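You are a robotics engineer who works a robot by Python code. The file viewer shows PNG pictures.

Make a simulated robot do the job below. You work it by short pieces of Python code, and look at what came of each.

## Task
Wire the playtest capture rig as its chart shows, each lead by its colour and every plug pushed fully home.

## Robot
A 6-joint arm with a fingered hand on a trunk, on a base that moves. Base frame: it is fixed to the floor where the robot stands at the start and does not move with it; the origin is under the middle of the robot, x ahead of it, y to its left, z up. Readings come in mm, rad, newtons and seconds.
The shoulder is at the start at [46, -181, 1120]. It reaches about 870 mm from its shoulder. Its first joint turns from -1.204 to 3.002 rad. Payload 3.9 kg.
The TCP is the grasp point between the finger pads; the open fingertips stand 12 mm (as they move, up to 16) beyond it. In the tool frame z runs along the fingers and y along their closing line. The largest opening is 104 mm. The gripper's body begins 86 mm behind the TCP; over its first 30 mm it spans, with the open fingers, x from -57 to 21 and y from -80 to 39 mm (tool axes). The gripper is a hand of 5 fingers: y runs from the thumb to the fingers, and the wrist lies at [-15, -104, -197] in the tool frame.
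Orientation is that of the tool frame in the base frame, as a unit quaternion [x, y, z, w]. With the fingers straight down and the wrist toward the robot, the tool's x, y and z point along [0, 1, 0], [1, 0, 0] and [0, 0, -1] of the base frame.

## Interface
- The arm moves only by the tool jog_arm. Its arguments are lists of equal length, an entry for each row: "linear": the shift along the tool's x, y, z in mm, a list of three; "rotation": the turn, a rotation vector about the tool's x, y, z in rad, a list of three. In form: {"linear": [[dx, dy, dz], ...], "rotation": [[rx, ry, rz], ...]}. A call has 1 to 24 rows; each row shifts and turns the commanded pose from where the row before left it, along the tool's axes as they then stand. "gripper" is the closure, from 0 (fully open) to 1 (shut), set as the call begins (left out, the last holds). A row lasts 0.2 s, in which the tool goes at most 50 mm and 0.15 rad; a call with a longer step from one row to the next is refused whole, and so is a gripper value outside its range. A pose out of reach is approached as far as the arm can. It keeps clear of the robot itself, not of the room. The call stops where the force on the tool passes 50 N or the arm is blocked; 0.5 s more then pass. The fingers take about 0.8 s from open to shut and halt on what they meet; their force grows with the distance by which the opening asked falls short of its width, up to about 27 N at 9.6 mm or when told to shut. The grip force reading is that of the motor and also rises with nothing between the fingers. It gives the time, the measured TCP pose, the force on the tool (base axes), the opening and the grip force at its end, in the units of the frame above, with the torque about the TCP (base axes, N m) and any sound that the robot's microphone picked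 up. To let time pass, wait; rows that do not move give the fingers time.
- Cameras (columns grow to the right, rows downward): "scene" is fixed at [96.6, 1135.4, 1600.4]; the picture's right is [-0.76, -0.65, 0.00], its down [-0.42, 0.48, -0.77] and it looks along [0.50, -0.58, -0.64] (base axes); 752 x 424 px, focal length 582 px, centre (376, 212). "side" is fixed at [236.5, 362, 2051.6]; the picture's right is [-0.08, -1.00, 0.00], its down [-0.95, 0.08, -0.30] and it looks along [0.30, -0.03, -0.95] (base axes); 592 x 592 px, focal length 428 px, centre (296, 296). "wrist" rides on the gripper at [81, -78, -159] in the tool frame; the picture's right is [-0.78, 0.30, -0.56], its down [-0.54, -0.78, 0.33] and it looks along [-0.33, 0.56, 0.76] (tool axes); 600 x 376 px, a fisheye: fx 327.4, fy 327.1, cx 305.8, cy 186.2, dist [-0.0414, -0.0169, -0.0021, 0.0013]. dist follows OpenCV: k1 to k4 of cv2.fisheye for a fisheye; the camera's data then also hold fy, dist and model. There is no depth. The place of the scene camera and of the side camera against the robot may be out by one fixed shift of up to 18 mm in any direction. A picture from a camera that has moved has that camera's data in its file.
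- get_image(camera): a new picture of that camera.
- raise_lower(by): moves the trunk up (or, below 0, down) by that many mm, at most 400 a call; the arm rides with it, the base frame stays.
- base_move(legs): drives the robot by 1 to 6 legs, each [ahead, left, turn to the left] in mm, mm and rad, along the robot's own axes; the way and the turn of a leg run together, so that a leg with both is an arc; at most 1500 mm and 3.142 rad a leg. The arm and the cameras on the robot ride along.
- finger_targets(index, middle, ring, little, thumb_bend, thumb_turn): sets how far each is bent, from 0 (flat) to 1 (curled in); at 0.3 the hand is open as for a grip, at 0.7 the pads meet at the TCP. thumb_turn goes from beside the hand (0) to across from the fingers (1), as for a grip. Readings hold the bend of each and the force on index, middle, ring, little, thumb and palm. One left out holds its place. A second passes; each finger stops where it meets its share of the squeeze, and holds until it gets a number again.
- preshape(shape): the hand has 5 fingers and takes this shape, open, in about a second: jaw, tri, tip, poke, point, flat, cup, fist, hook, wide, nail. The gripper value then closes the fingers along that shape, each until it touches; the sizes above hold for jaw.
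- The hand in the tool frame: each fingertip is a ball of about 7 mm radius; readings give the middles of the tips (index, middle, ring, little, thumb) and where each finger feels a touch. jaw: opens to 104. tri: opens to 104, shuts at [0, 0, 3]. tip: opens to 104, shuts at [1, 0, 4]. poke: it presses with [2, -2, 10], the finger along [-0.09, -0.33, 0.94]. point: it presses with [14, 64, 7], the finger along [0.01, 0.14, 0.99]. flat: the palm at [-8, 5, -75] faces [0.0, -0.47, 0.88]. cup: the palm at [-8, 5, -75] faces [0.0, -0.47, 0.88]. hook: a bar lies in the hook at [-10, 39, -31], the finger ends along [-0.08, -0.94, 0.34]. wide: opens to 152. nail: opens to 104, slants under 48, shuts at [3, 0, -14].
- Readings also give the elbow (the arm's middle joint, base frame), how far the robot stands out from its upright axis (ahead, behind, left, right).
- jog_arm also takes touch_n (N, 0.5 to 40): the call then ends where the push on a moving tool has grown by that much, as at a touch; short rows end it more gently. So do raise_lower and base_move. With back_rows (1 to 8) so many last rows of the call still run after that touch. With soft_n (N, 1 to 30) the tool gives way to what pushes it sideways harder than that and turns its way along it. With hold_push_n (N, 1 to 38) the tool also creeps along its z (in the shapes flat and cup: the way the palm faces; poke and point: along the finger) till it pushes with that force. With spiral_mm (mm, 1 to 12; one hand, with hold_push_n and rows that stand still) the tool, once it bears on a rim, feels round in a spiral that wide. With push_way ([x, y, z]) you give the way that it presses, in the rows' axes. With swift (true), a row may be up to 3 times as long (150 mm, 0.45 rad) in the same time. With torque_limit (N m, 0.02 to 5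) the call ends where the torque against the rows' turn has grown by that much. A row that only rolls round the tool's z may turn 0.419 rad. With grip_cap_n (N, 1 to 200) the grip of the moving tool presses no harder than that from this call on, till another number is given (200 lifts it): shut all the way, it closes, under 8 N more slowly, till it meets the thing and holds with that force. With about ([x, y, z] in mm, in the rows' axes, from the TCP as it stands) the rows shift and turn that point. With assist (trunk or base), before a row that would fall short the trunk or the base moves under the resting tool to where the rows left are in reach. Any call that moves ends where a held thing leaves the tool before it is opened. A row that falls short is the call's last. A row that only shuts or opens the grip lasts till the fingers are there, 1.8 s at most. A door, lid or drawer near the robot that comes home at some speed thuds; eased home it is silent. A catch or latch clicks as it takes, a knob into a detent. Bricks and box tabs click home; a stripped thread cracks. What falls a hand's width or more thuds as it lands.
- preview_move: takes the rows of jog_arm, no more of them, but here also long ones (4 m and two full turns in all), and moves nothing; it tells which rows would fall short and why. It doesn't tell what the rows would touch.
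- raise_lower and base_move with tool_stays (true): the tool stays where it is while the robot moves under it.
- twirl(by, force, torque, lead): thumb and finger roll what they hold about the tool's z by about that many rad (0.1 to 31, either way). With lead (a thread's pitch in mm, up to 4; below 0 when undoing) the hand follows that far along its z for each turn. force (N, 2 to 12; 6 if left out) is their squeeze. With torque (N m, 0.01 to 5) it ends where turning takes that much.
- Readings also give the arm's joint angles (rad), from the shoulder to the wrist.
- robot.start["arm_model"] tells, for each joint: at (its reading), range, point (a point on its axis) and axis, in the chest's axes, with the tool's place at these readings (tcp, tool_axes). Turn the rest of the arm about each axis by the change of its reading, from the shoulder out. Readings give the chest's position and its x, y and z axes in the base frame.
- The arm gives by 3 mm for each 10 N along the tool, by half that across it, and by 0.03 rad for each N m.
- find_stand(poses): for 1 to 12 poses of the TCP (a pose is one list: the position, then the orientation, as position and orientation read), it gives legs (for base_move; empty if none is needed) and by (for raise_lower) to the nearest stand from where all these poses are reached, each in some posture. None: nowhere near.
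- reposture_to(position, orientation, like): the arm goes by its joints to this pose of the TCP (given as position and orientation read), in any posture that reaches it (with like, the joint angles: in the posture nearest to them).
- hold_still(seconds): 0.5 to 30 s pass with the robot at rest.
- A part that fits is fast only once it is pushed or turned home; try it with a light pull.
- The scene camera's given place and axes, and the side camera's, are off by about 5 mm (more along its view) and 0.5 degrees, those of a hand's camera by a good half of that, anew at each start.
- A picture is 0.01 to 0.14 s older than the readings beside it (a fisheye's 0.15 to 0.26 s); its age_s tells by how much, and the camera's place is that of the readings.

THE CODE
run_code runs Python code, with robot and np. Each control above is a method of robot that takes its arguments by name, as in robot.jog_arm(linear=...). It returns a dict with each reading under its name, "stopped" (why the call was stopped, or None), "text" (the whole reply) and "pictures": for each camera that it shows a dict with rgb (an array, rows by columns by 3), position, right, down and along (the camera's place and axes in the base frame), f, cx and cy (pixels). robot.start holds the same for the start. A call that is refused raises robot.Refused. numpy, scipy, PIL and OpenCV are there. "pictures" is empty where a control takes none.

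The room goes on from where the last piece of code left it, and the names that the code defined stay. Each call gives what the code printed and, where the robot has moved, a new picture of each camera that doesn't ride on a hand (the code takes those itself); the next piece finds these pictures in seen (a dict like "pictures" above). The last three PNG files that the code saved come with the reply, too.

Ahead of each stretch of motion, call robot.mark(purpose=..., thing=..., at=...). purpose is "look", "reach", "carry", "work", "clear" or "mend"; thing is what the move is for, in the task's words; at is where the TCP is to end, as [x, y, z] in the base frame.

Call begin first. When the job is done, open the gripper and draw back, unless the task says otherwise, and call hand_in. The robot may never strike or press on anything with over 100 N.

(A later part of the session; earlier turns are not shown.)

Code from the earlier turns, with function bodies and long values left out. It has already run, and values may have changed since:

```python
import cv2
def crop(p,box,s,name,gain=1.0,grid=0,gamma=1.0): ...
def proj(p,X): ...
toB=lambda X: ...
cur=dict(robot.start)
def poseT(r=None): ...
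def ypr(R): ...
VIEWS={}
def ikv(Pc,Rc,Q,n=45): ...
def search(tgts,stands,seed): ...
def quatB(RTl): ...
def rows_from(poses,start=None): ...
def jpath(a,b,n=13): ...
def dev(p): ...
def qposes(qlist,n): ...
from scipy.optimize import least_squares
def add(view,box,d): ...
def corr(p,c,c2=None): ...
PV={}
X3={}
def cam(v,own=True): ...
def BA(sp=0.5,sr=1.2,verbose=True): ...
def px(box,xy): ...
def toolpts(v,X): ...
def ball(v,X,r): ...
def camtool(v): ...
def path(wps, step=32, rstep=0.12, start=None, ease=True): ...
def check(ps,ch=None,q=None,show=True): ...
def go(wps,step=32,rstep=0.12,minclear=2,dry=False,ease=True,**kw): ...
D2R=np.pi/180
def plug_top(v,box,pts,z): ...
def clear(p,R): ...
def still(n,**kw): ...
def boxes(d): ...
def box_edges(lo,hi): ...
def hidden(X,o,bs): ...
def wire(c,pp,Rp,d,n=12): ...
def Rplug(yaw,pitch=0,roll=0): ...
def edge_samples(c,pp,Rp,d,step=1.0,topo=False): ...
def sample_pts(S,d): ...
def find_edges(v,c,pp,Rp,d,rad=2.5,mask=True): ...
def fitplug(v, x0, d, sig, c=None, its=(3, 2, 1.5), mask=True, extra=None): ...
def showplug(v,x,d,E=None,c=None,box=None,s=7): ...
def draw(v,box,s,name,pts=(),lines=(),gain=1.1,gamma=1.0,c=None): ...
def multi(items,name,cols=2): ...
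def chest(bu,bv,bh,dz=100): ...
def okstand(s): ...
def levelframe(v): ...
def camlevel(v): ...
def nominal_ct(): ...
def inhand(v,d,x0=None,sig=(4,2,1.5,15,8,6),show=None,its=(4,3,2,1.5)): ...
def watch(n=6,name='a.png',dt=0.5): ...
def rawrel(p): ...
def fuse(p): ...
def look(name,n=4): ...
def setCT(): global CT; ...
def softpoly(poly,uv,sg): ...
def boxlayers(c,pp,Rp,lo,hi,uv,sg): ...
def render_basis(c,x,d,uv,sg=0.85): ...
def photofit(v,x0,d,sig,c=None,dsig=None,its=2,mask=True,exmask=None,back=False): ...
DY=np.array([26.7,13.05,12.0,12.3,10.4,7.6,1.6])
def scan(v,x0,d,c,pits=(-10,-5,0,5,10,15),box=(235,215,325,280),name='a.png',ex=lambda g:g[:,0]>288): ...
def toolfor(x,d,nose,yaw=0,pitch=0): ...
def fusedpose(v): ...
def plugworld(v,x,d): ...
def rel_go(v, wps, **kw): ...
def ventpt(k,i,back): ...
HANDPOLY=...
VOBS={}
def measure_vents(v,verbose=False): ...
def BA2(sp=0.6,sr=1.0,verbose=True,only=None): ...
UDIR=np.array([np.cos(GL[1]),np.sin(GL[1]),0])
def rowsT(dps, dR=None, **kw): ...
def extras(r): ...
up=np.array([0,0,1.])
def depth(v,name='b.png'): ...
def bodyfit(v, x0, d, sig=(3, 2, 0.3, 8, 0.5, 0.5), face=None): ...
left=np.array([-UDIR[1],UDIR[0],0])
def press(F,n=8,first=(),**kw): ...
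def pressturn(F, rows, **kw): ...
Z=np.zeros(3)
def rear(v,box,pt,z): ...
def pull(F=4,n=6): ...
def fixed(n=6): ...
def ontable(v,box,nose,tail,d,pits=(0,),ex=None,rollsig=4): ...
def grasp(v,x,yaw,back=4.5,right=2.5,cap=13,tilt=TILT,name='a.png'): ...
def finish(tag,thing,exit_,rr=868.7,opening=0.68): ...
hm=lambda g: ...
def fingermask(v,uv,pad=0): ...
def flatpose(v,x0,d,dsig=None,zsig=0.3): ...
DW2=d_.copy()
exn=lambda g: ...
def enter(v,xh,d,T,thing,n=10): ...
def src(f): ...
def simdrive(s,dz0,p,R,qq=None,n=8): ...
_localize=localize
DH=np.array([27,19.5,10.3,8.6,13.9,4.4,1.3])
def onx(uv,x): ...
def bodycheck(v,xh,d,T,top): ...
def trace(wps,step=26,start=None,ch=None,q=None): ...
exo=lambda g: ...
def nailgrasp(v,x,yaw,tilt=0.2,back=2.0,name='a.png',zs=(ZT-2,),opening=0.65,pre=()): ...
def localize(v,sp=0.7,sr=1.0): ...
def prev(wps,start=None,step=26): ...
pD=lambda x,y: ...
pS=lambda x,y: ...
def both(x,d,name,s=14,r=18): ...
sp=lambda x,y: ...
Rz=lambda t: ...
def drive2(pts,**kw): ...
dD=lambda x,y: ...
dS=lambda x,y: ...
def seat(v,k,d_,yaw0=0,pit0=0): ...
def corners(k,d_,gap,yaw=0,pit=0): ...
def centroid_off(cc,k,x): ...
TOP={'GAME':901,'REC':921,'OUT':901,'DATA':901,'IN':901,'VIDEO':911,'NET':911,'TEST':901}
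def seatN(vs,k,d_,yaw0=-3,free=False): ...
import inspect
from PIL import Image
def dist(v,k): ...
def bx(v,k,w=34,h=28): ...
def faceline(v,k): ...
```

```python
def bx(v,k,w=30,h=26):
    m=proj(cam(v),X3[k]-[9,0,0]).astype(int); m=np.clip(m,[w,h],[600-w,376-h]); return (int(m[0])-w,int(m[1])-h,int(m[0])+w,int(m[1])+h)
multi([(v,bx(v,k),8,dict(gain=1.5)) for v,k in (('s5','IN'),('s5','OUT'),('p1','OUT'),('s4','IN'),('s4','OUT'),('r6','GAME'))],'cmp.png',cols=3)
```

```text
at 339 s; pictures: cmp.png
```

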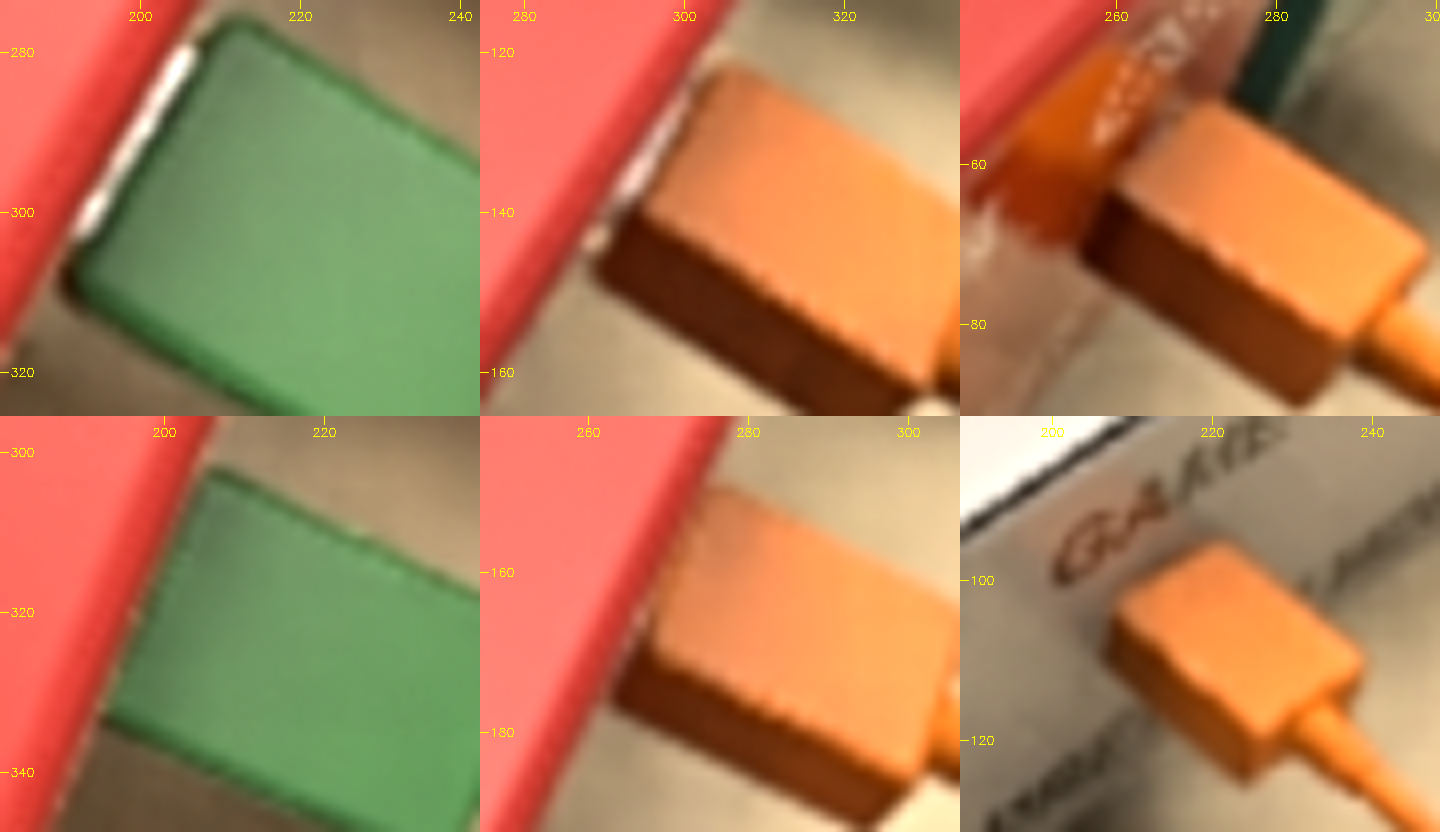

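```python
print(DY,DW2)
for k,d,vs in (('TEST',DY,('h7','h8','h9','i0','i2','i3','i4','i5','j0','q0','q1')),
             ('NET',DY,('i4','i5','j0','m0','m0d','n1','q0','q1','q1d','q1g','s8','s14')),
             ('REC',DW2,('l6','r0','r6','s1','s2','s3','s4','s5','s7')),
             ('DATA',DW2,('k7','l0','s4','s5','s6','s7'))):
    for v in vs:
        m,dd=dist(v,k)
        if not(20<m[0]<580 and 8<m[1]<365) or cv2.pointPolygonTest(HANDPOLY,tuple(map(float,m)),False)>=0 and np.linalg.norm(m-[305,245])>70: continue
        print(m,dd,end=' ')
        try: seatN((v,),k,d,-1)
        except Exception as e: print(k,v,'fail')
    print()
multi([(v,bx(v,k),8,dict(gain=1.3)) for v,k in (('i0','TEST'),('j0','NET'),('q0','NET'),('q1','NET'),('s5','DATA'),('s7','DATA'))],'cmp.png',cols=3)
```

```text
[26.7  13.05 12.   12.3  10.4   7.6   1.6 ] [26.63 15.39  9.01  8.78 11.18  3.55  1.28]
[287. 255.] 198 TEST ('h7',) gap 0.34 +- 0.54 angles [ 3.2 -0.6 -1.3]
[293. 255.] 198 TEST ('h8',) gap 0.75 +- 0.45 angles [ 2.2 -0.1 -4.3]
[286. 251.] 197 TEST ('h9',) gap 1.08 +- 0.43 angles [-3.1  0.8 -0.3]
[189. 296.] 266 TEST ('i0',) gap 0.37 +- 0.39 angles [-1.7  2.7 -5.8]

[276. 249.] 198 NET ('i4',) gap 1.38 +- 0.52 angles [-1.  -0.1 -2.2]
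[292. 256.] 197 NET ('i5',) gap 0.80 +- 0.48 angles [0.3 1.2 1. ]
[196. 301.] 265 NET ('j0',) gap 0.53 +- 0.37 angles [-3.5  1.8 -6. ]
[ 77. 277.] 217 NET ('q0',) gap 1.41 +- 0.53 angles [-3.6  0.5 -1. ]
[195. 221.] 175 NET ('q1',) gap -0.26 +- 0.36 angles [-1.4  9.1 -3.3]
[204. 198.] 148 NET ('q1d',) gap 0.29 +- 0.36 angles [ 0.7  3.6 -8.3]
[208. 200.] 146 NET ('q1g',) gap -0.81 +- 0.35 angles [-1.  10.3 -7.3]

[306. 243.] 179 REC l6 fail
[ 64. 249.] 287 REC ('r0',) gap 1.66 +- 1.09 angles [-4.8  4.7  4. ]
[ 64. 254.] 285 REC ('r6',) gap -0.04 +- 0.74 angles [-6.3  9.3  4.5]
[273. 246.] 206 REC ('s1',) gap 0.88 +- 0.47 angles [-1.2 -0.1 -0.7]
[301. 242.] 178 REC ('s2',) gap 0.08 +- 0.70 angles [ 1.1 -0.1  0. ]
[308. 245.] 179 REC ('s3',) gap 0.39 +- 1.13 angles [ 1.3 -0.1  0. ]
[319.  92.] 296 REC ('s4',) gap 1.11 +- 0.41 angles [ 2.2  1.6 -3.1]
[353.  74.] 285 REC ('s5',) gap 0.97 +- 0.42 angles [ 2.7  1.9 -3.4]
[323.  94.] 301 REC ('s7',) gap 1.96 +- 0.43 angles [ 2.1  1.2 -3.4]

[310. 248.] 180 DATA ('k7',) gap -0.20 +- 1.05 angles [-0.5 -0.3  0.5]
[118. 268.] 207 DATA ('l0',) gap 1.57 +- 0.34 angles [-7.   5.1  2.3]
[254. 241.] 203 DATA ('s4',) gap 1.49 +- 0.38 angles [-1.5  1.2 -7.8]
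[273. 214.] 179 DATA ('s5',) gap 2.21 +- 0.36 angles [-9.5 -4.2 -3.4]
[273. 225.] 176 DATA ('s6',) gap 0.86 +- 0.39 angles [-2.9 -4.8 -1.9]
[259. 241.] 208 DATA ('s7',) gap 0.39 +- 0.36 angles [-1.7 -4.4 -0.9]
at 339 s; pictures: cmp.png
```

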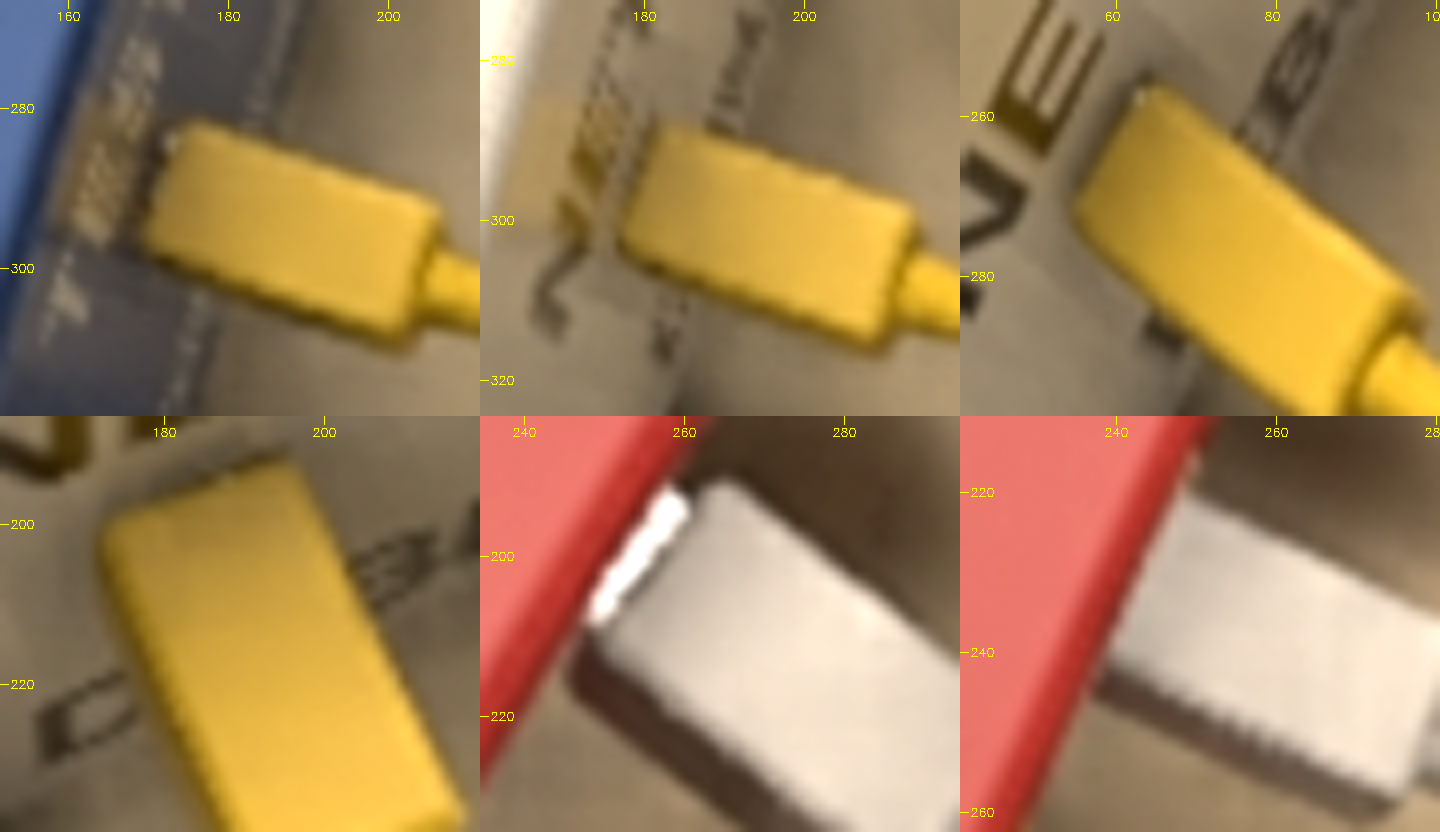

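```python
W1=[((815,530,886),(0.5*D2R,0.21,0)),((823,484,877),(0.5*D2R,0.21,0)),((828,478.6,865),(0.5*D2R,0.21,0))]
check(path(W1,26)); prev(W1)
W2=W1+[((832,478.5,848.5),(0.5*D2R,0.21,0)),((820,478,880),(0.5*D2R,0.21,0)),((822,368,878),(0.5*D2R,0.21,0)),((832,362.3,848.5),(0.5*D2R,0.21,0)),((815,362,885),(0.5*D2R,0.21,0)),((735,390,965),(12*D2R,0.21,0))]
check(path(W2,40)); prev(W2,step=45)
# thumb knuckle in tool frame, from the picture
c=cam('s14'); p,R=fusedpose('s14')
def tool_on_plane(px,xp):
    f=lambda z:(proj(c,p+R@np.array([xp,z[0],z[1]]))-np.array(px))
    return least_squares(f,[-30,-20]).x
print('tip',proj(c,p+R@np.array([-0.1,-24.8,-14.6])))
for xp in (0,8): print(xp,[tool_on_plane(px,xp).round(1) for px in ((280,320),(270,325),(283,341),(296,287))])
print([ (v,VIEWS[v]['r']['width']) for v in ('m3','n0','s3','s4')])
```

```text
check n 6 err 0.0 margin 0.24 (j6) q4 1.10 elbow z 1012 r 277 clear (11.7, (8, 48, -32), 2)
every row is in reach
check n 13 err 0.0 margin 0.00 (j6) q4 1.12 elbow z 986 r 277 clear (7.9, (8, 48, -32), 2)
every row is in reach
tip [299.35 283.31]
0 [array([-46.1,  -7.5]), array([-49.3,   1.7]), array([-57.8, -17.7]), array([-26.8, -12.6])]
8 [array([-49.2, -22.7]), array([-52.1, -14.4]), array([-59.7, -31.8]), array([-31.8, -27.2])]
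[('m3', 13.9), ('n0', 29.5), ('s3', 29.8), ('s4', 29.7)]
at 339 s; pictures: scene, side
```

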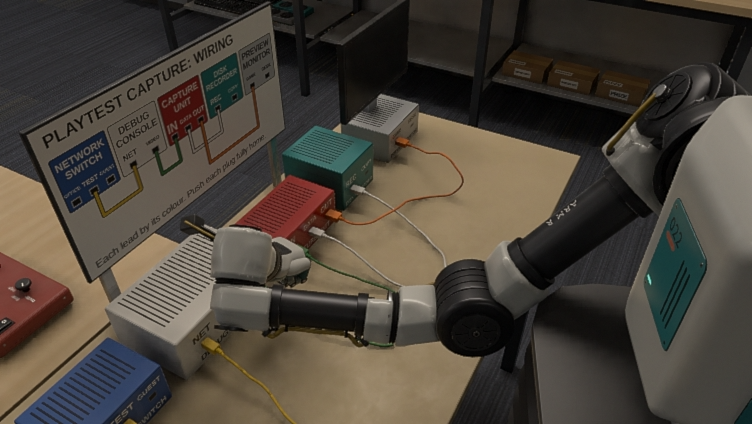

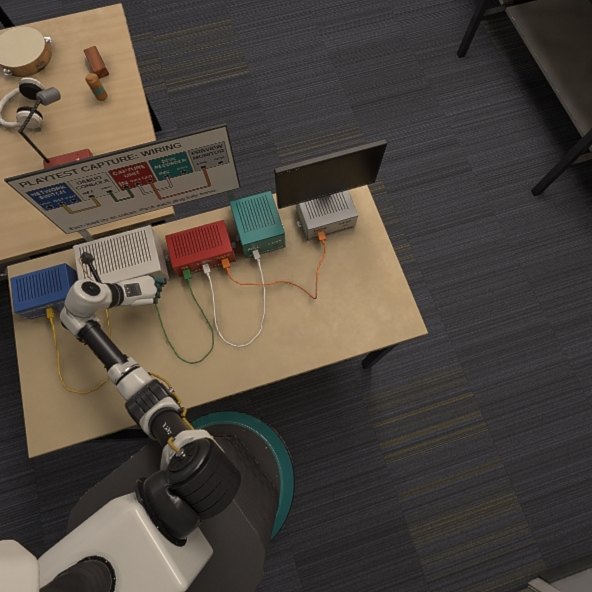

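```python
def localize2(v,grid=((-3,0,3),(-3,-1.5,0,1.5,3)),dzs=(0,)):
    best=None
    for du in grid[0]:
        for dv in grid[1]:
            for dz in dzs:
                PV[v]=np.array([du,dv,dz,0,0,0.]); n=measure_vents(v)-0.05*(abs(du)+abs(dv))
                if best is None or n>best[0]: best=(n,du,dv,dz)
    PV[v]=np.array([best[1],best[2],best[3],0,0,0.]); _localize(v,2,1.5); _localize(v,2,1.5)
def snap(): Image.fromarray(robot.get_image(camera='wrist')['pictures']['wrist']['rgb']).resize((1200,752),Image.LANCZOS).save('w_now.png')
robot.mark(purpose='mend',thing='green plug in CAPTURE IN (push it fully home)',at=toB(np.array([832.,478.5,848.5])).tolist())
r=go(W1,step=26)
look('t0'); localize2('t0'); p,R=fusedpose('t0'); print(p,np.degrees(ypr(R)))
x=seatN(('t0',),'IN',DH,-1); print(x[:6]); snap()
multi([('s6',(220,170,380,310),4,dict(gain=1.3)),('s5',(220,170,380,310),4,dict(gain=1.3))],'cmp.png'); print(fusedpose('s5')[0],fusedpose('s6')[0])
```

```text
check n 6 err 0.0 margin 0.24 (j6) q4 1.10 elbow z 1012 r 277 clear (11.7, (8, 48, -32), 2)
t 340.3 stop None | pT [828.77 479.07 863.6 ] yaw/tilt/roll [ 0.42 11.88 -0.18] | F [-0.11  0.43 -0.3 ] w 35.6 ff 0.0 | q [ 0.52  0.05  1.18 -0.64 -1.7   1.9 ] base [211.56 637.88   0.37]
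t0 34 vents rms 0.19 [ 0.38 -0.95 -1.36  0.3  -0.57 -0.19] tcp [829.02 479.59 865.07] cam [ 874.    557.69 1038.18]
t0 34 vents rms 0.19 [ 0.39 -0.95 -1.37  0.27 -0.58 -0.19] tcp [829.01 479.6  865.08] cam [ 874.    557.69 1038.19]
[829.01 479.6  865.08] [ 0.48 11.95 -0.18]
IN ('t0',) gap 0.87 +- 0.40 angles [-1.9  0.4  1.2]
[836.72 480.12 861.71  -1.94   0.37   1.18]
[812.55 424.6  846.8 ] [815.38 419.73 846.76]
at 340 s; pictures: scene, side, w_now.png, cmp.png
```

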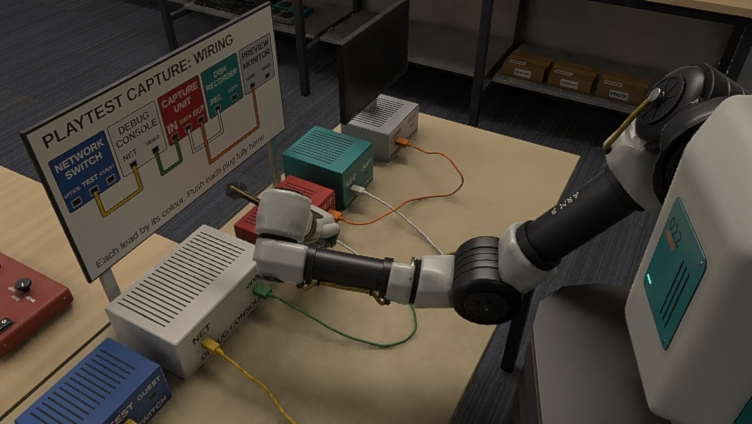

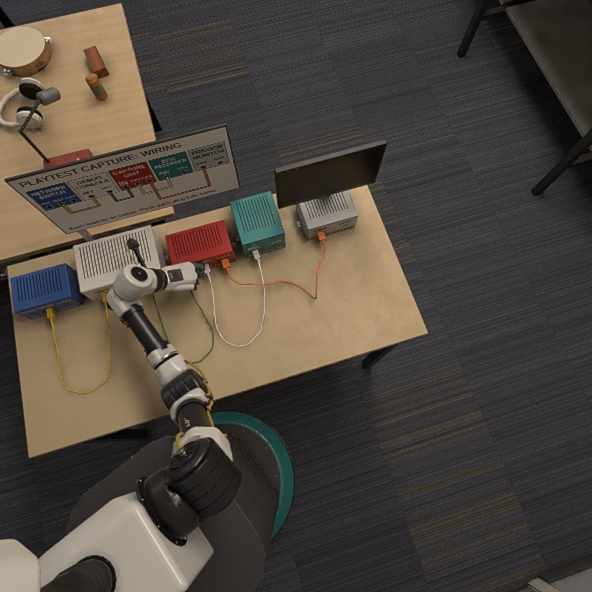

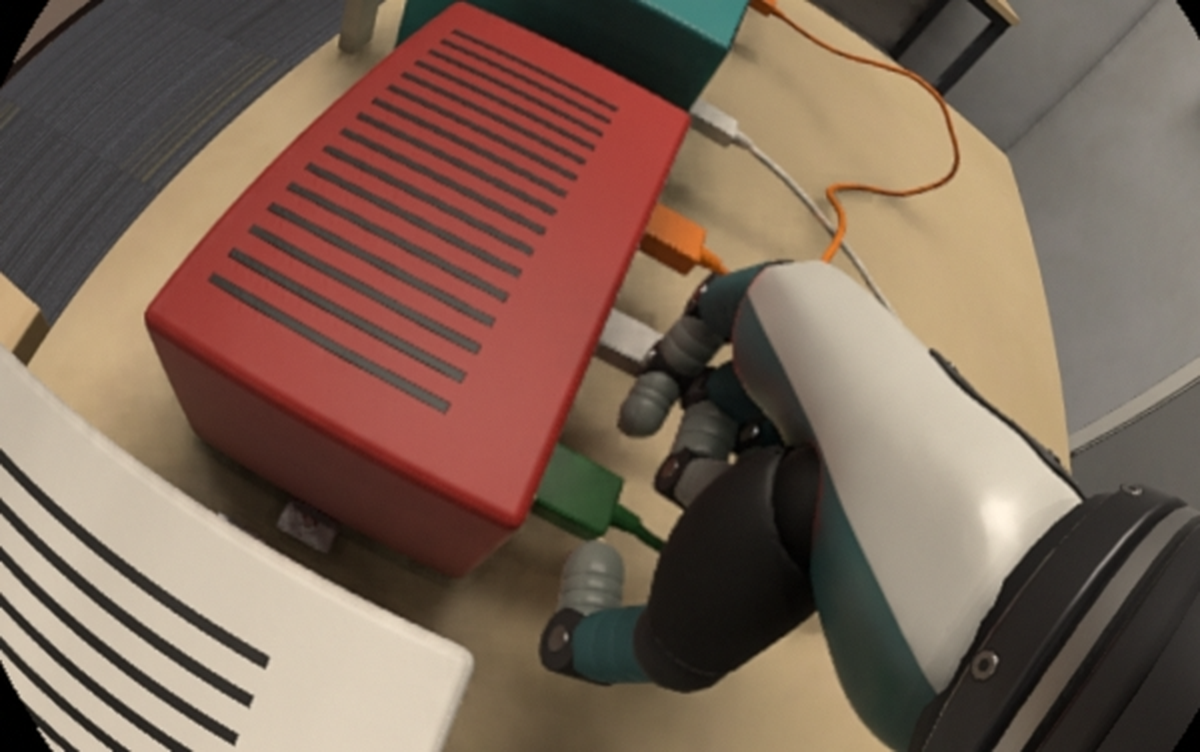

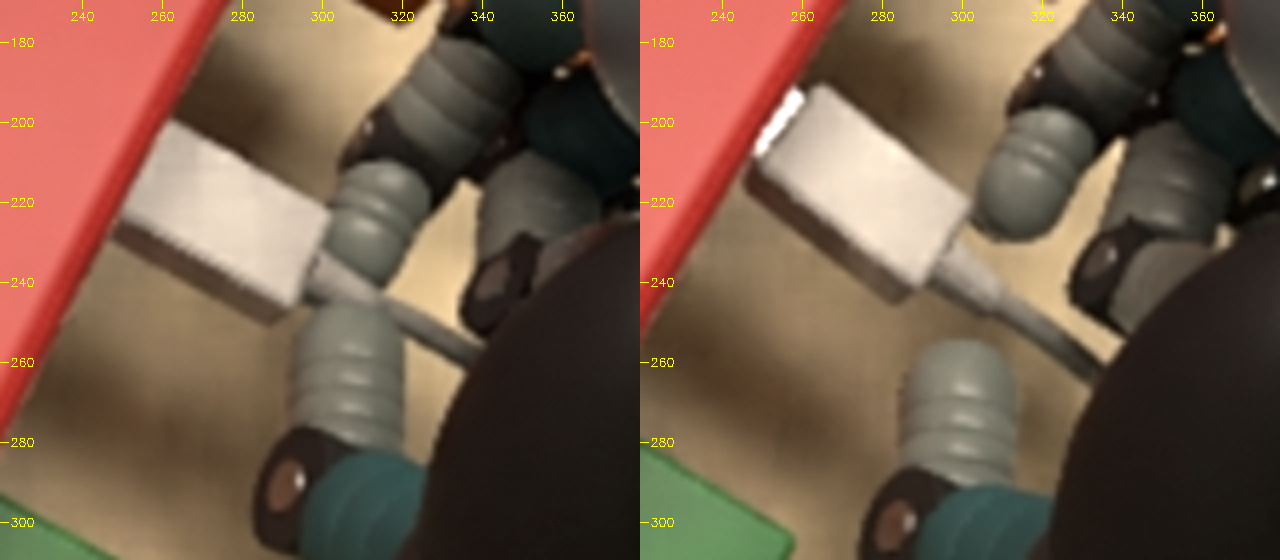

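```python
r=rel_go('t0',[((831.0,478.6,848.6),(0.5*D2R,0.21,0))],step=10,touch_n=6)
look('t1'); localize2('t1'); p,R=fusedpose('t1'); print(p,np.degrees(ypr(R)),cur['finger forces'])
if abs(p[2]-848.3)<1.8 and abs(p[1]-478.5)<2 and not cur['stopped']:
    r=still(1,gripper=1.0,grip_cap_n=8)
    look('t2'); localize2('t2'); p,R=fusedpose('t2'); print(p,np.degrees(ypr(R)))
    x=seatN(('t2',),'IN',DH,-1); print(x[:6])
snap()
```

```text
check n 2 err 0.0 margin 0.33 (j6) q4 1.11 elbow z 1014 r 298 clear (9.0, (8, 48, -32), 2)
t 341.5 stop None | pT [831.04 480.11 847.3 ] yaw/tilt/roll [ 0.53 12.11 -0.22] | F [ 0.83  0.53 -0.4 ] w 35.6 ff 0.1 | q [ 0.52  0.05  1.12 -0.64 -1.66  1.93] base [211.56 637.88   0.37]
t1 31 vents rms 0.18 [-0.24 -1.6   0.07 -0.05 -0.29 -0.16] tcp [832.02 478.97 847.95] cam [ 876.51  557.19 1021.13]
t1 30 vents rms 0.20 [-0.2  -1.59  0.03 -0.11 -0.39 -0.24] tcp [832.   479.   847.98] cam [ 876.48  557.21 1021.17]
[832.   479.   847.98] [ 0.55 12.08 -0.2 ] [0.0, 0.1, 0.0, 0.0, 0.0, 0.0]
t 343.3 stop None | pT [830.77 480.27 847.3 ] yaw/tilt/roll [ 0.42 12.11 -0.2 ] | F [-1.56 -0.58  0.6 ] w 15.5 ff 7.7 | q [ 0.52  0.05  1.12 -0.64 -1.66  1.93] base [211.56 637.88   0.37]
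[9.1, 0.1, 0.1, 0.0, 8.4, 0.1] [2.7, 14.8, -12.8] [2.1, -17.5, -14.8] ['touch: [[2.9, 11.1, -13.0], -, -, -, [0.8, -10.9, -13.2]]']
t2 30 vents rms 0.20 [-0.36 -1.15  1.03  0.06 -0.19 -0.11] tcp [831.43 478.91 846.96] cam [ 876.03  557.03 1020.16]
t2 30 vents rms 0.18 [-0.39 -1.15  1.06  0.14 -0.12 -0.11] tcp [831.45 478.89 846.94] cam [ 876.06  557.03 1020.13]
[831.45 478.89 846.94] [ 0.48 12.07 -0.2 ]
IN ('t2',) gap 1.16 +- 0.48 angles [-3.3  1.2 -0.8]
[836.45 480.42 861.48  -3.32   1.16  -0.81]
at 343 s; pictures: scene, side, w_now.png
```

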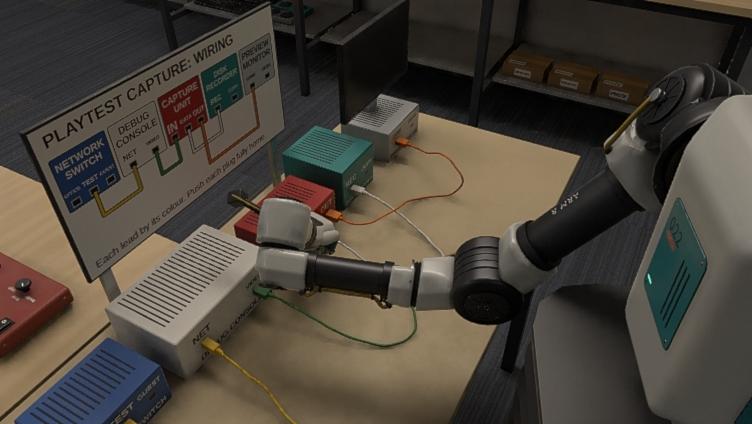

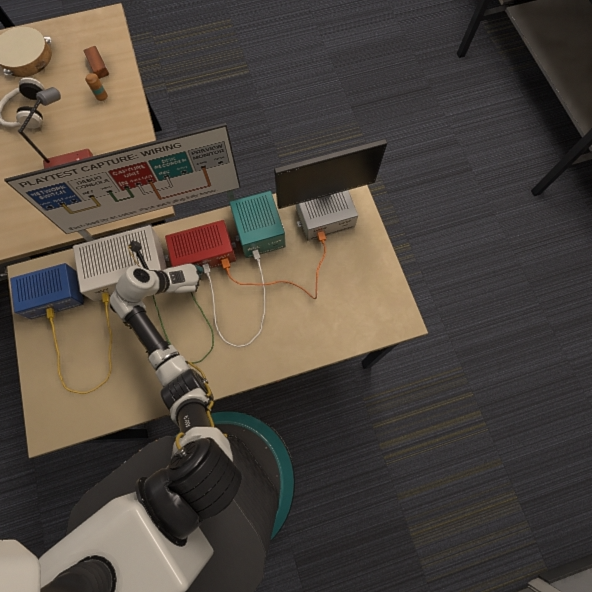

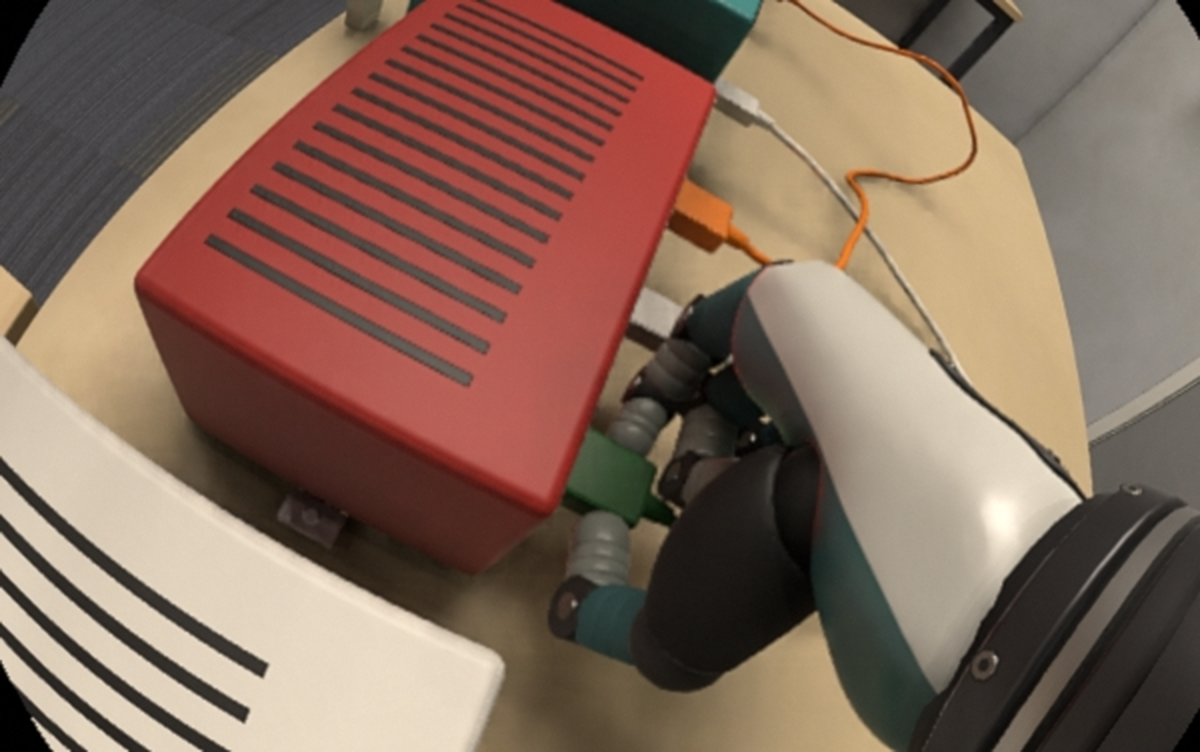

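```python
robot.mark(purpose='work',thing='green plug in CAPTURE IN (push it fully home)',at=toB(np.array([834.,478.,847.5])).tolist())
r=pressturn(13,[(-0.3*left+0.1*up,Z)]*4+[(Z,Z)]*5,gripper=1.0,grip_cap_n=20)
look('t3'); localize2('t3'); p,R=fusedpose('t3'); print(p,np.degrees(ypr(R)))
x=seatN(('t3',),'IN',DH,-1); print(x[:6]); snap()
```

```text
t 345.6 stop None | pT [830.43 476.86 847.4 ] yaw/tilt/roll [ 0.45 11.91  0.05] | F [-15.12   1.07  -0.1 ] w 13.3 ff 19.9 | q [ 0.52  0.05  1.11 -0.63 -1.65  1.93] base [211.56 637.88   0.37]
[7.3, 13.5, -12.9] [3.5, -15.6, -15.5] [22.3, 0.0, 0.1, 0.0, 21.1, 0.0] torque [ 0.02 -0.19 -0.08] ['mean force: [-11.93, -2.98, 0.51]', 'touch: [[9.0, 10.2, -12.6], -, -, -, [3.6, -10.9, -13.6]]']
t3 30 vents rms 0.21 [-1.99 -1.12 -0.98  1.23 -1.36 -1.17] tcp [833.44 477.98 847.36] cam [ 878.33  555.53 1020.74]
t3 30 vents rms 0.21 [-1.96 -1.12 -1.    1.17 -1.39 -1.32] tcp [833.41 477.99 847.38] cam [ 878.31  555.53 1020.77]
[833.41 477.99 847.38] [ 0.6  11.92  0.03]
IN ('t3',) gap 0.40 +- 0.48 angles [-0.  -0.  -0.2]
[837.19 479.28 861.9   -0.01  -0.04  -0.24]
at 346 s; pictures: scene, side, w_now.png
```

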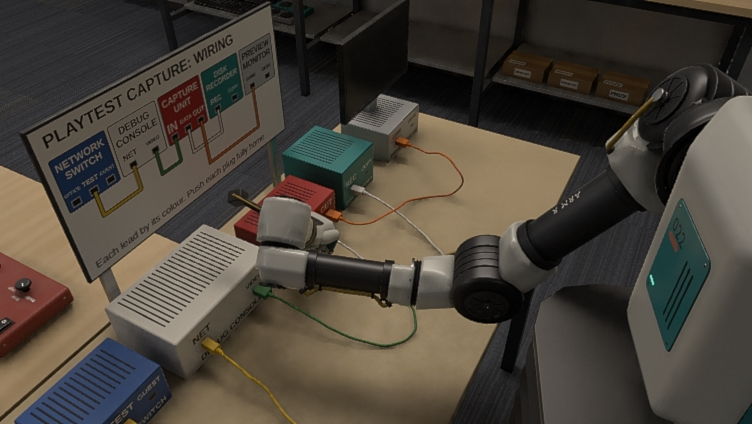

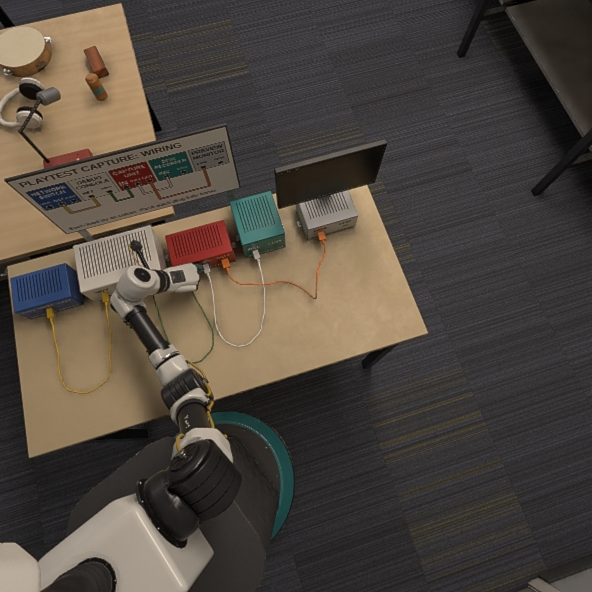

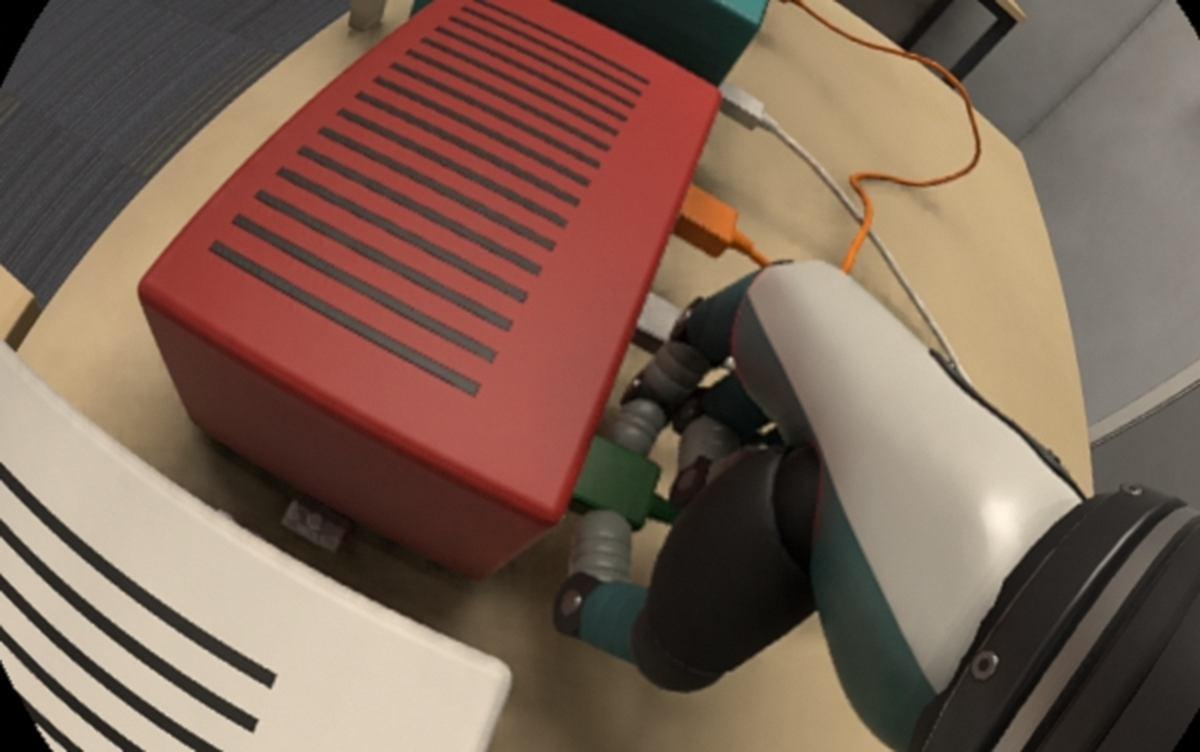

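```python
robot.mark(purpose='clear',thing='green plug in CAPTURE IN',at=toB(np.array([820.,477.,880.])).tolist())
r=rowsT([-1.3*UDIR]*2,gripper=0.70)
p,R=poseT(); a=(0.5*D2R,0.21,0)
if cur['width']>27 and max(cur['finger forces'])<1.5:
    robot.mark(purpose='mend',thing='orange plug in CAPTURE OUT (push it fully home)',at=toB(np.array([812.,362.4,848.])).tolist())
    W=[(p+np.array([-6,0,14.]),a),((818,p[1]-3,882),a),((810,420,887),a),((808,368,880),a),((809,362.5,866),a)]
    r=go(W,step=24,minclear=0)
    look('t4'); localize2('t4'); p,R=fusedpose('t4'); print(p,np.degrees(ypr(R)))
    for k,d in (('OUT',DH),('DATA',DW2),('REC',DW2)):
        try: x=seatN(('t4',),k,d,-1); print(x[:6])
        except Exception as e: print(k,'fail')
    multi([('t4',bx('t4',k),8,dict(gain=1.3)) for k in ('DATA','OUT','REC')],'cmp.png',cols=3)
snap()
```

```text
t 346.6 stop None | pT [835.81 477.11 849.  ] yaw/tilt/roll [ 0.46 11.92  0.16] | F [ 0.28  0.35 -0.4 ] w 32.4 ff 0.1 | q [ 0.53  0.05  1.11 -0.63 -1.66  1.93] base [211.86 637.81   0.37]
[4.7, 22.7, -13.7] [2.2, -25.7, -13.9] [0.1, 0.0, 0.0, 0.0, 0.0, 0.0] torque [-0.04  0.01  0.03] []
check n 8 err 0.0 margin 0.23 (j6) q4 1.14 elbow z 1000 r 294 clear (8.3, (8, 48, -32), 2)
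t 348.6 stop None | pT [806.41 362.76 865.5 ] yaw/tilt/roll [ 0.42 12.11 -0.2 ] | F [-0.3  -0.45 -0.1 ] w 30.7 ff 0.0 | q [ 0.34  0.3   1.4  -0.4  -1.72  1.84] base [211.56 637.88   0.37]
t4 24 vents rms 1.05 [ 1.28 -1.36 -3.02 -2.07 -2.76 -1.63] tcp [807.19 364.29 868.44] cam [ 851.48  441.96 1041.92]
t4 29 vents rms 0.15 [ 1.59 -0.94 -3.89  0.24 -0.04 -0.62] tcp [806.63 364.46 869.39] cam [ 851.16  442.68 1042.57]
[806.63 364.46 869.39] [ 0.51 12.08 -0.21]
OUT ('t4',) gap 1.10 +- 0.34 angles [-1.3 -4.2 -0.2]
[835.94 363.54 863.13  -1.31  -4.17  -0.18]
DATA ('t4',) gap 0.17 +- 0.35 angles [-0.1 -5.2 -3.1]
[837.22 421.57 863.59  -0.07  -5.24  -3.11]
REC ('t4',) gap 0.86 +- 0.36 angles [ 3.   3.1 -3.1]
[835.79 267.34 860.98   2.96   3.12  -3.15]
at 349 s; pictures: scene, side, cmp.png, w_now.png
```

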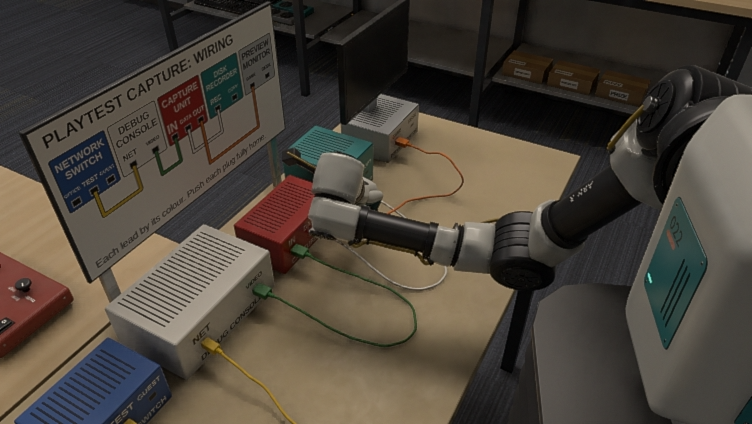

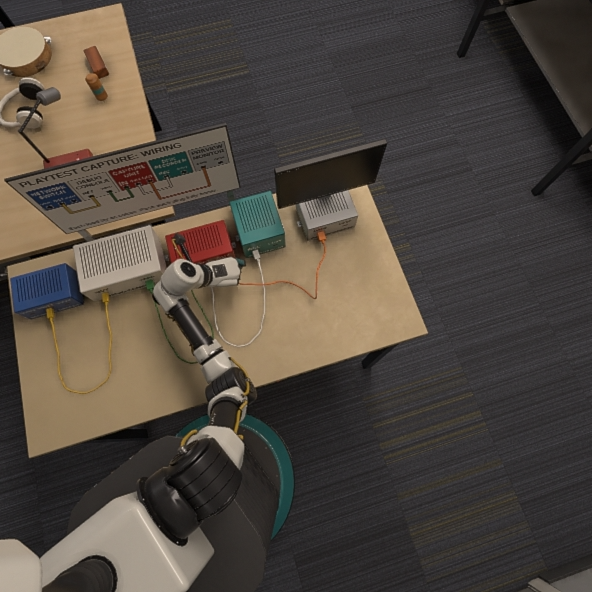

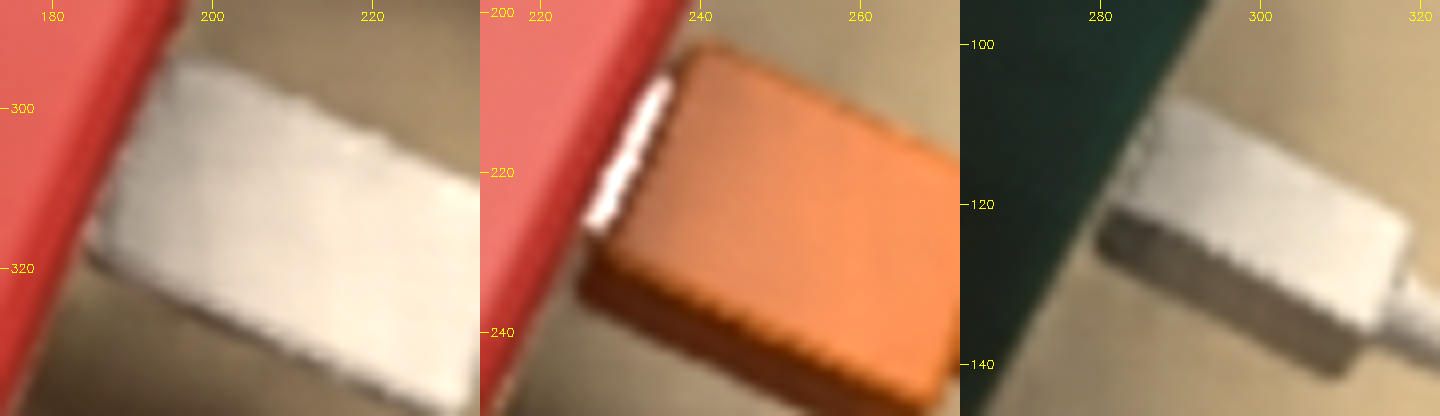

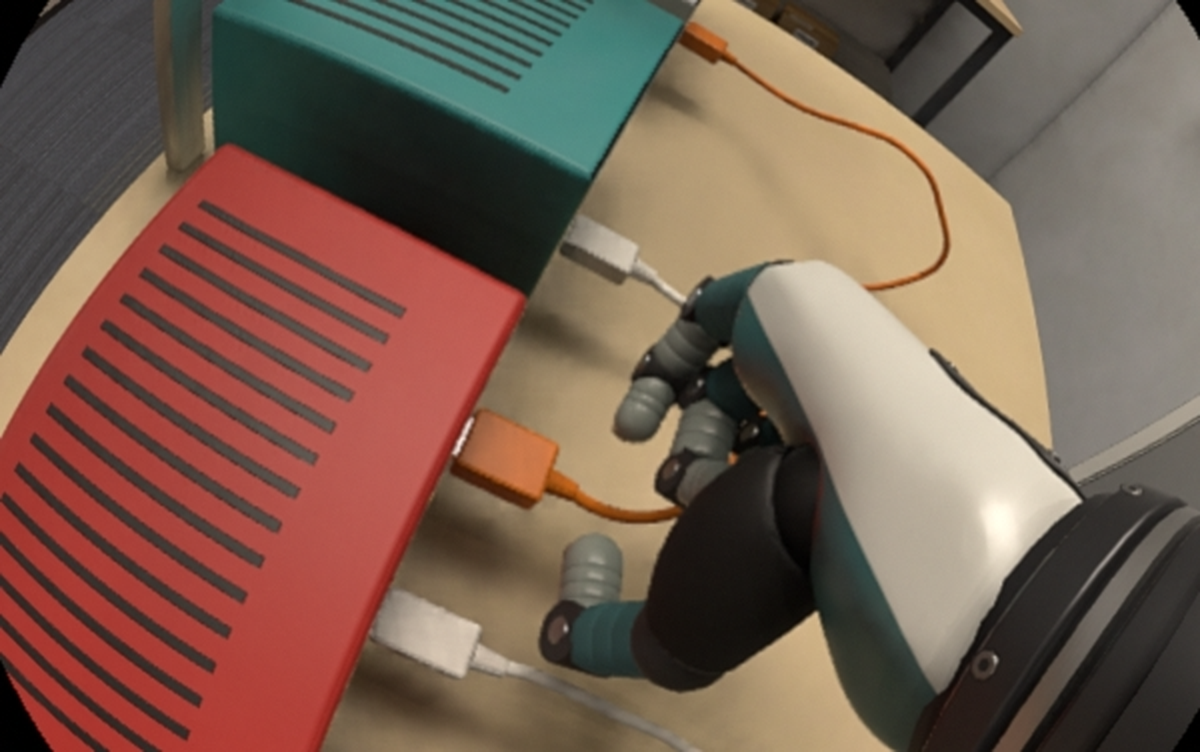

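```python
r=rel_go('t4',[((812.8,362.4,848.8),(0.5*D2R,0.21,0))],step=10,touch_n=6,gripper=0.81)
look('t5'); localize2('t5',dzs=(-2,0)); p,R=fusedpose('t5'); print(p,np.degrees(ypr(R)),cur['finger forces'])
if abs(p[2]-848.3)<1.8 and abs(p[1]-362.6)<2 and 810.5<p[0]<816 and not cur['stopped']:
    r=still(1,gripper=1.0,grip_cap_n=8)
    look('t6'); localize2('t6'); p,R=fusedpose('t6'); print(p,np.degrees(ypr(R)))
    x=seatN(('t6',),'OUT',DH,-1); print(x[:6])
snap()
```

```text
check n 4 err 0.0 margin 0.31 (j6) q4 1.31 elbow z 999 r 324 clear (27.5, (6, 30, -18), 2)
t 350.1 stop None | pT [814.82 361.42 844.9 ] yaw/tilt/roll [ 0.41 12.1  -0.32] | F [ 0.05 -0.22  0.9 ] w 19.4 ff 0.1 | q [ 0.35  0.29  1.31 -0.41 -1.65  1.87] base [211.56 637.88   0.37]
t5 22 vents rms 0.15 [ 1.19 -0.52 -0.64 -0.06  0.26 -0.29] tcp [813.85 361.47 845.71] cam [ 858.61  439.86 1018.75]
t5 22 vents rms 0.13 [ 1.47 -0.5  -0.68 -0.3  -0.62 -0.35] tcp [813.73 361.51 845.77] cam [ 858.36  439.81 1018.89]
[813.73 361.51 845.77] [ 0.53 12.04 -0.24] [0.0, 0.0, 0.0, 0.0, 0.1, 0.0]
at 350 s; pictures: scene, side, w_now.png
```

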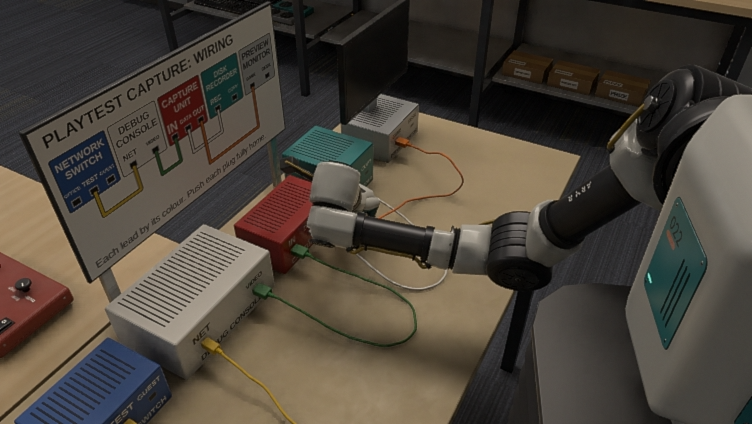

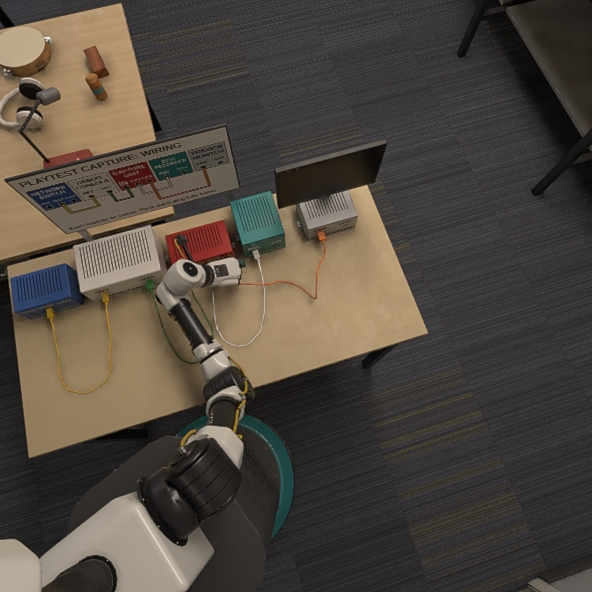

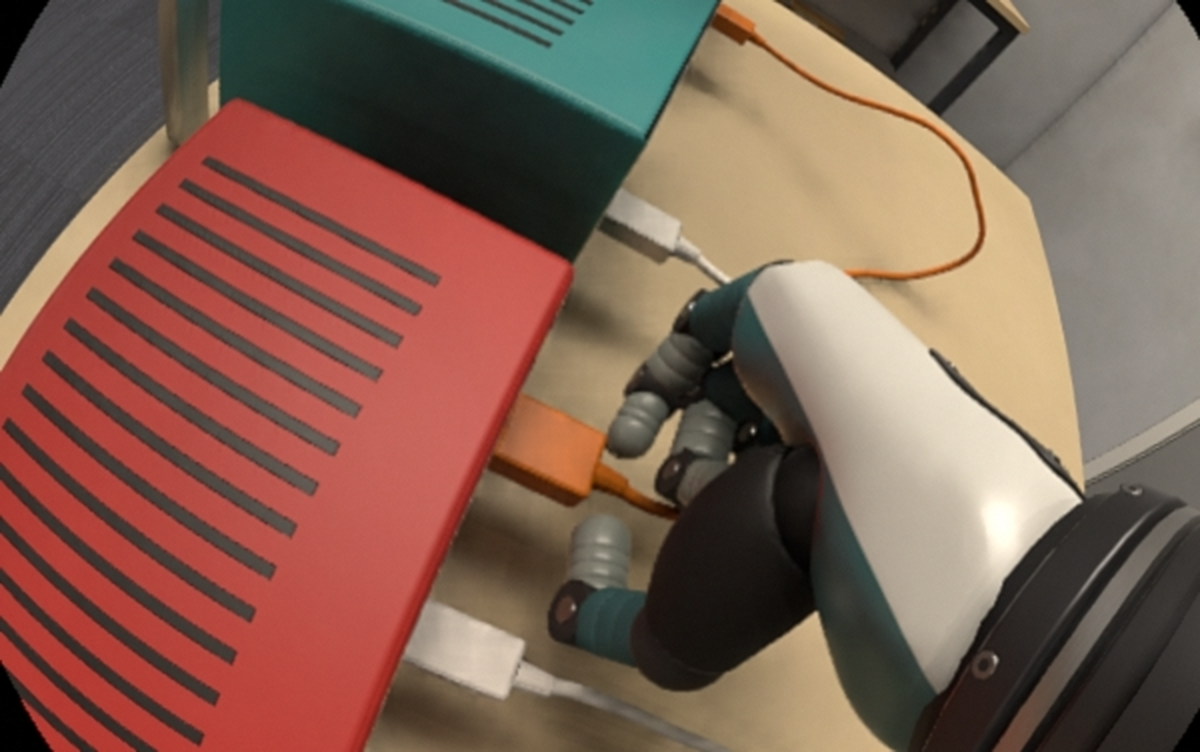

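```python
r=rowsT([np.array([0,0.7,2.0]),np.zeros(3),np.zeros(3)],gripper=1.0,grip_cap_n=8)
look('t6'); localize2('t6'); p,R=fusedpose('t6'); print(p,np.degrees(ypr(R)))
x=seatN(('t6',),'OUT',DH,-1); print(x[:6]); snap()
```

```text
t 351.1 stop None | pT [813.08 362.32 846.3 ] yaw/tilt/roll [ 0.41 12.1  -0.32] | F [-0.33 -1.05  0.  ] w 5.2 ff 7.9 | q [ 0.35  0.29  1.32 -0.41 -1.66  1.87] base [211.56 637.88   0.37]
[4.1, 9.4, -13.5] [3.0, -11.0, -14.7] [1.5, 0.0, 0.1, 0.1, 0.6, 0.0] torque [ 0.02 -0.01  0.01] ['mean force: [-0.33, -0.2, 0.47]', 'touch: [[5.8, 4.2, -12.3], -, -, -, [3.3, -3.3, -13.7]]']
t6 22 vents rms 0.23 [ 0.32 -0.84  0.03  0.25 -1.34 -0.31] tcp [813.83 361.87 846.48] cam [ 858.27  440.21 1019.62]
t6 22 vents rms 0.21 [ 0.28 -0.84  0.04  0.34 -1.25 -0.29] tcp [813.86 361.85 846.46] cam [ 858.31  440.21 1019.6 ]
[813.86 361.85 846.46] [ 0.51 12.11 -0.26]
OUT ('t6',) gap 0.89 +- 0.42 angles [-2.3 -4.  -0.8]
[836.15 363.94 863.1   -2.3   -4.03  -0.77]
at 351 s; pictures: scene, side, w_now.png
```

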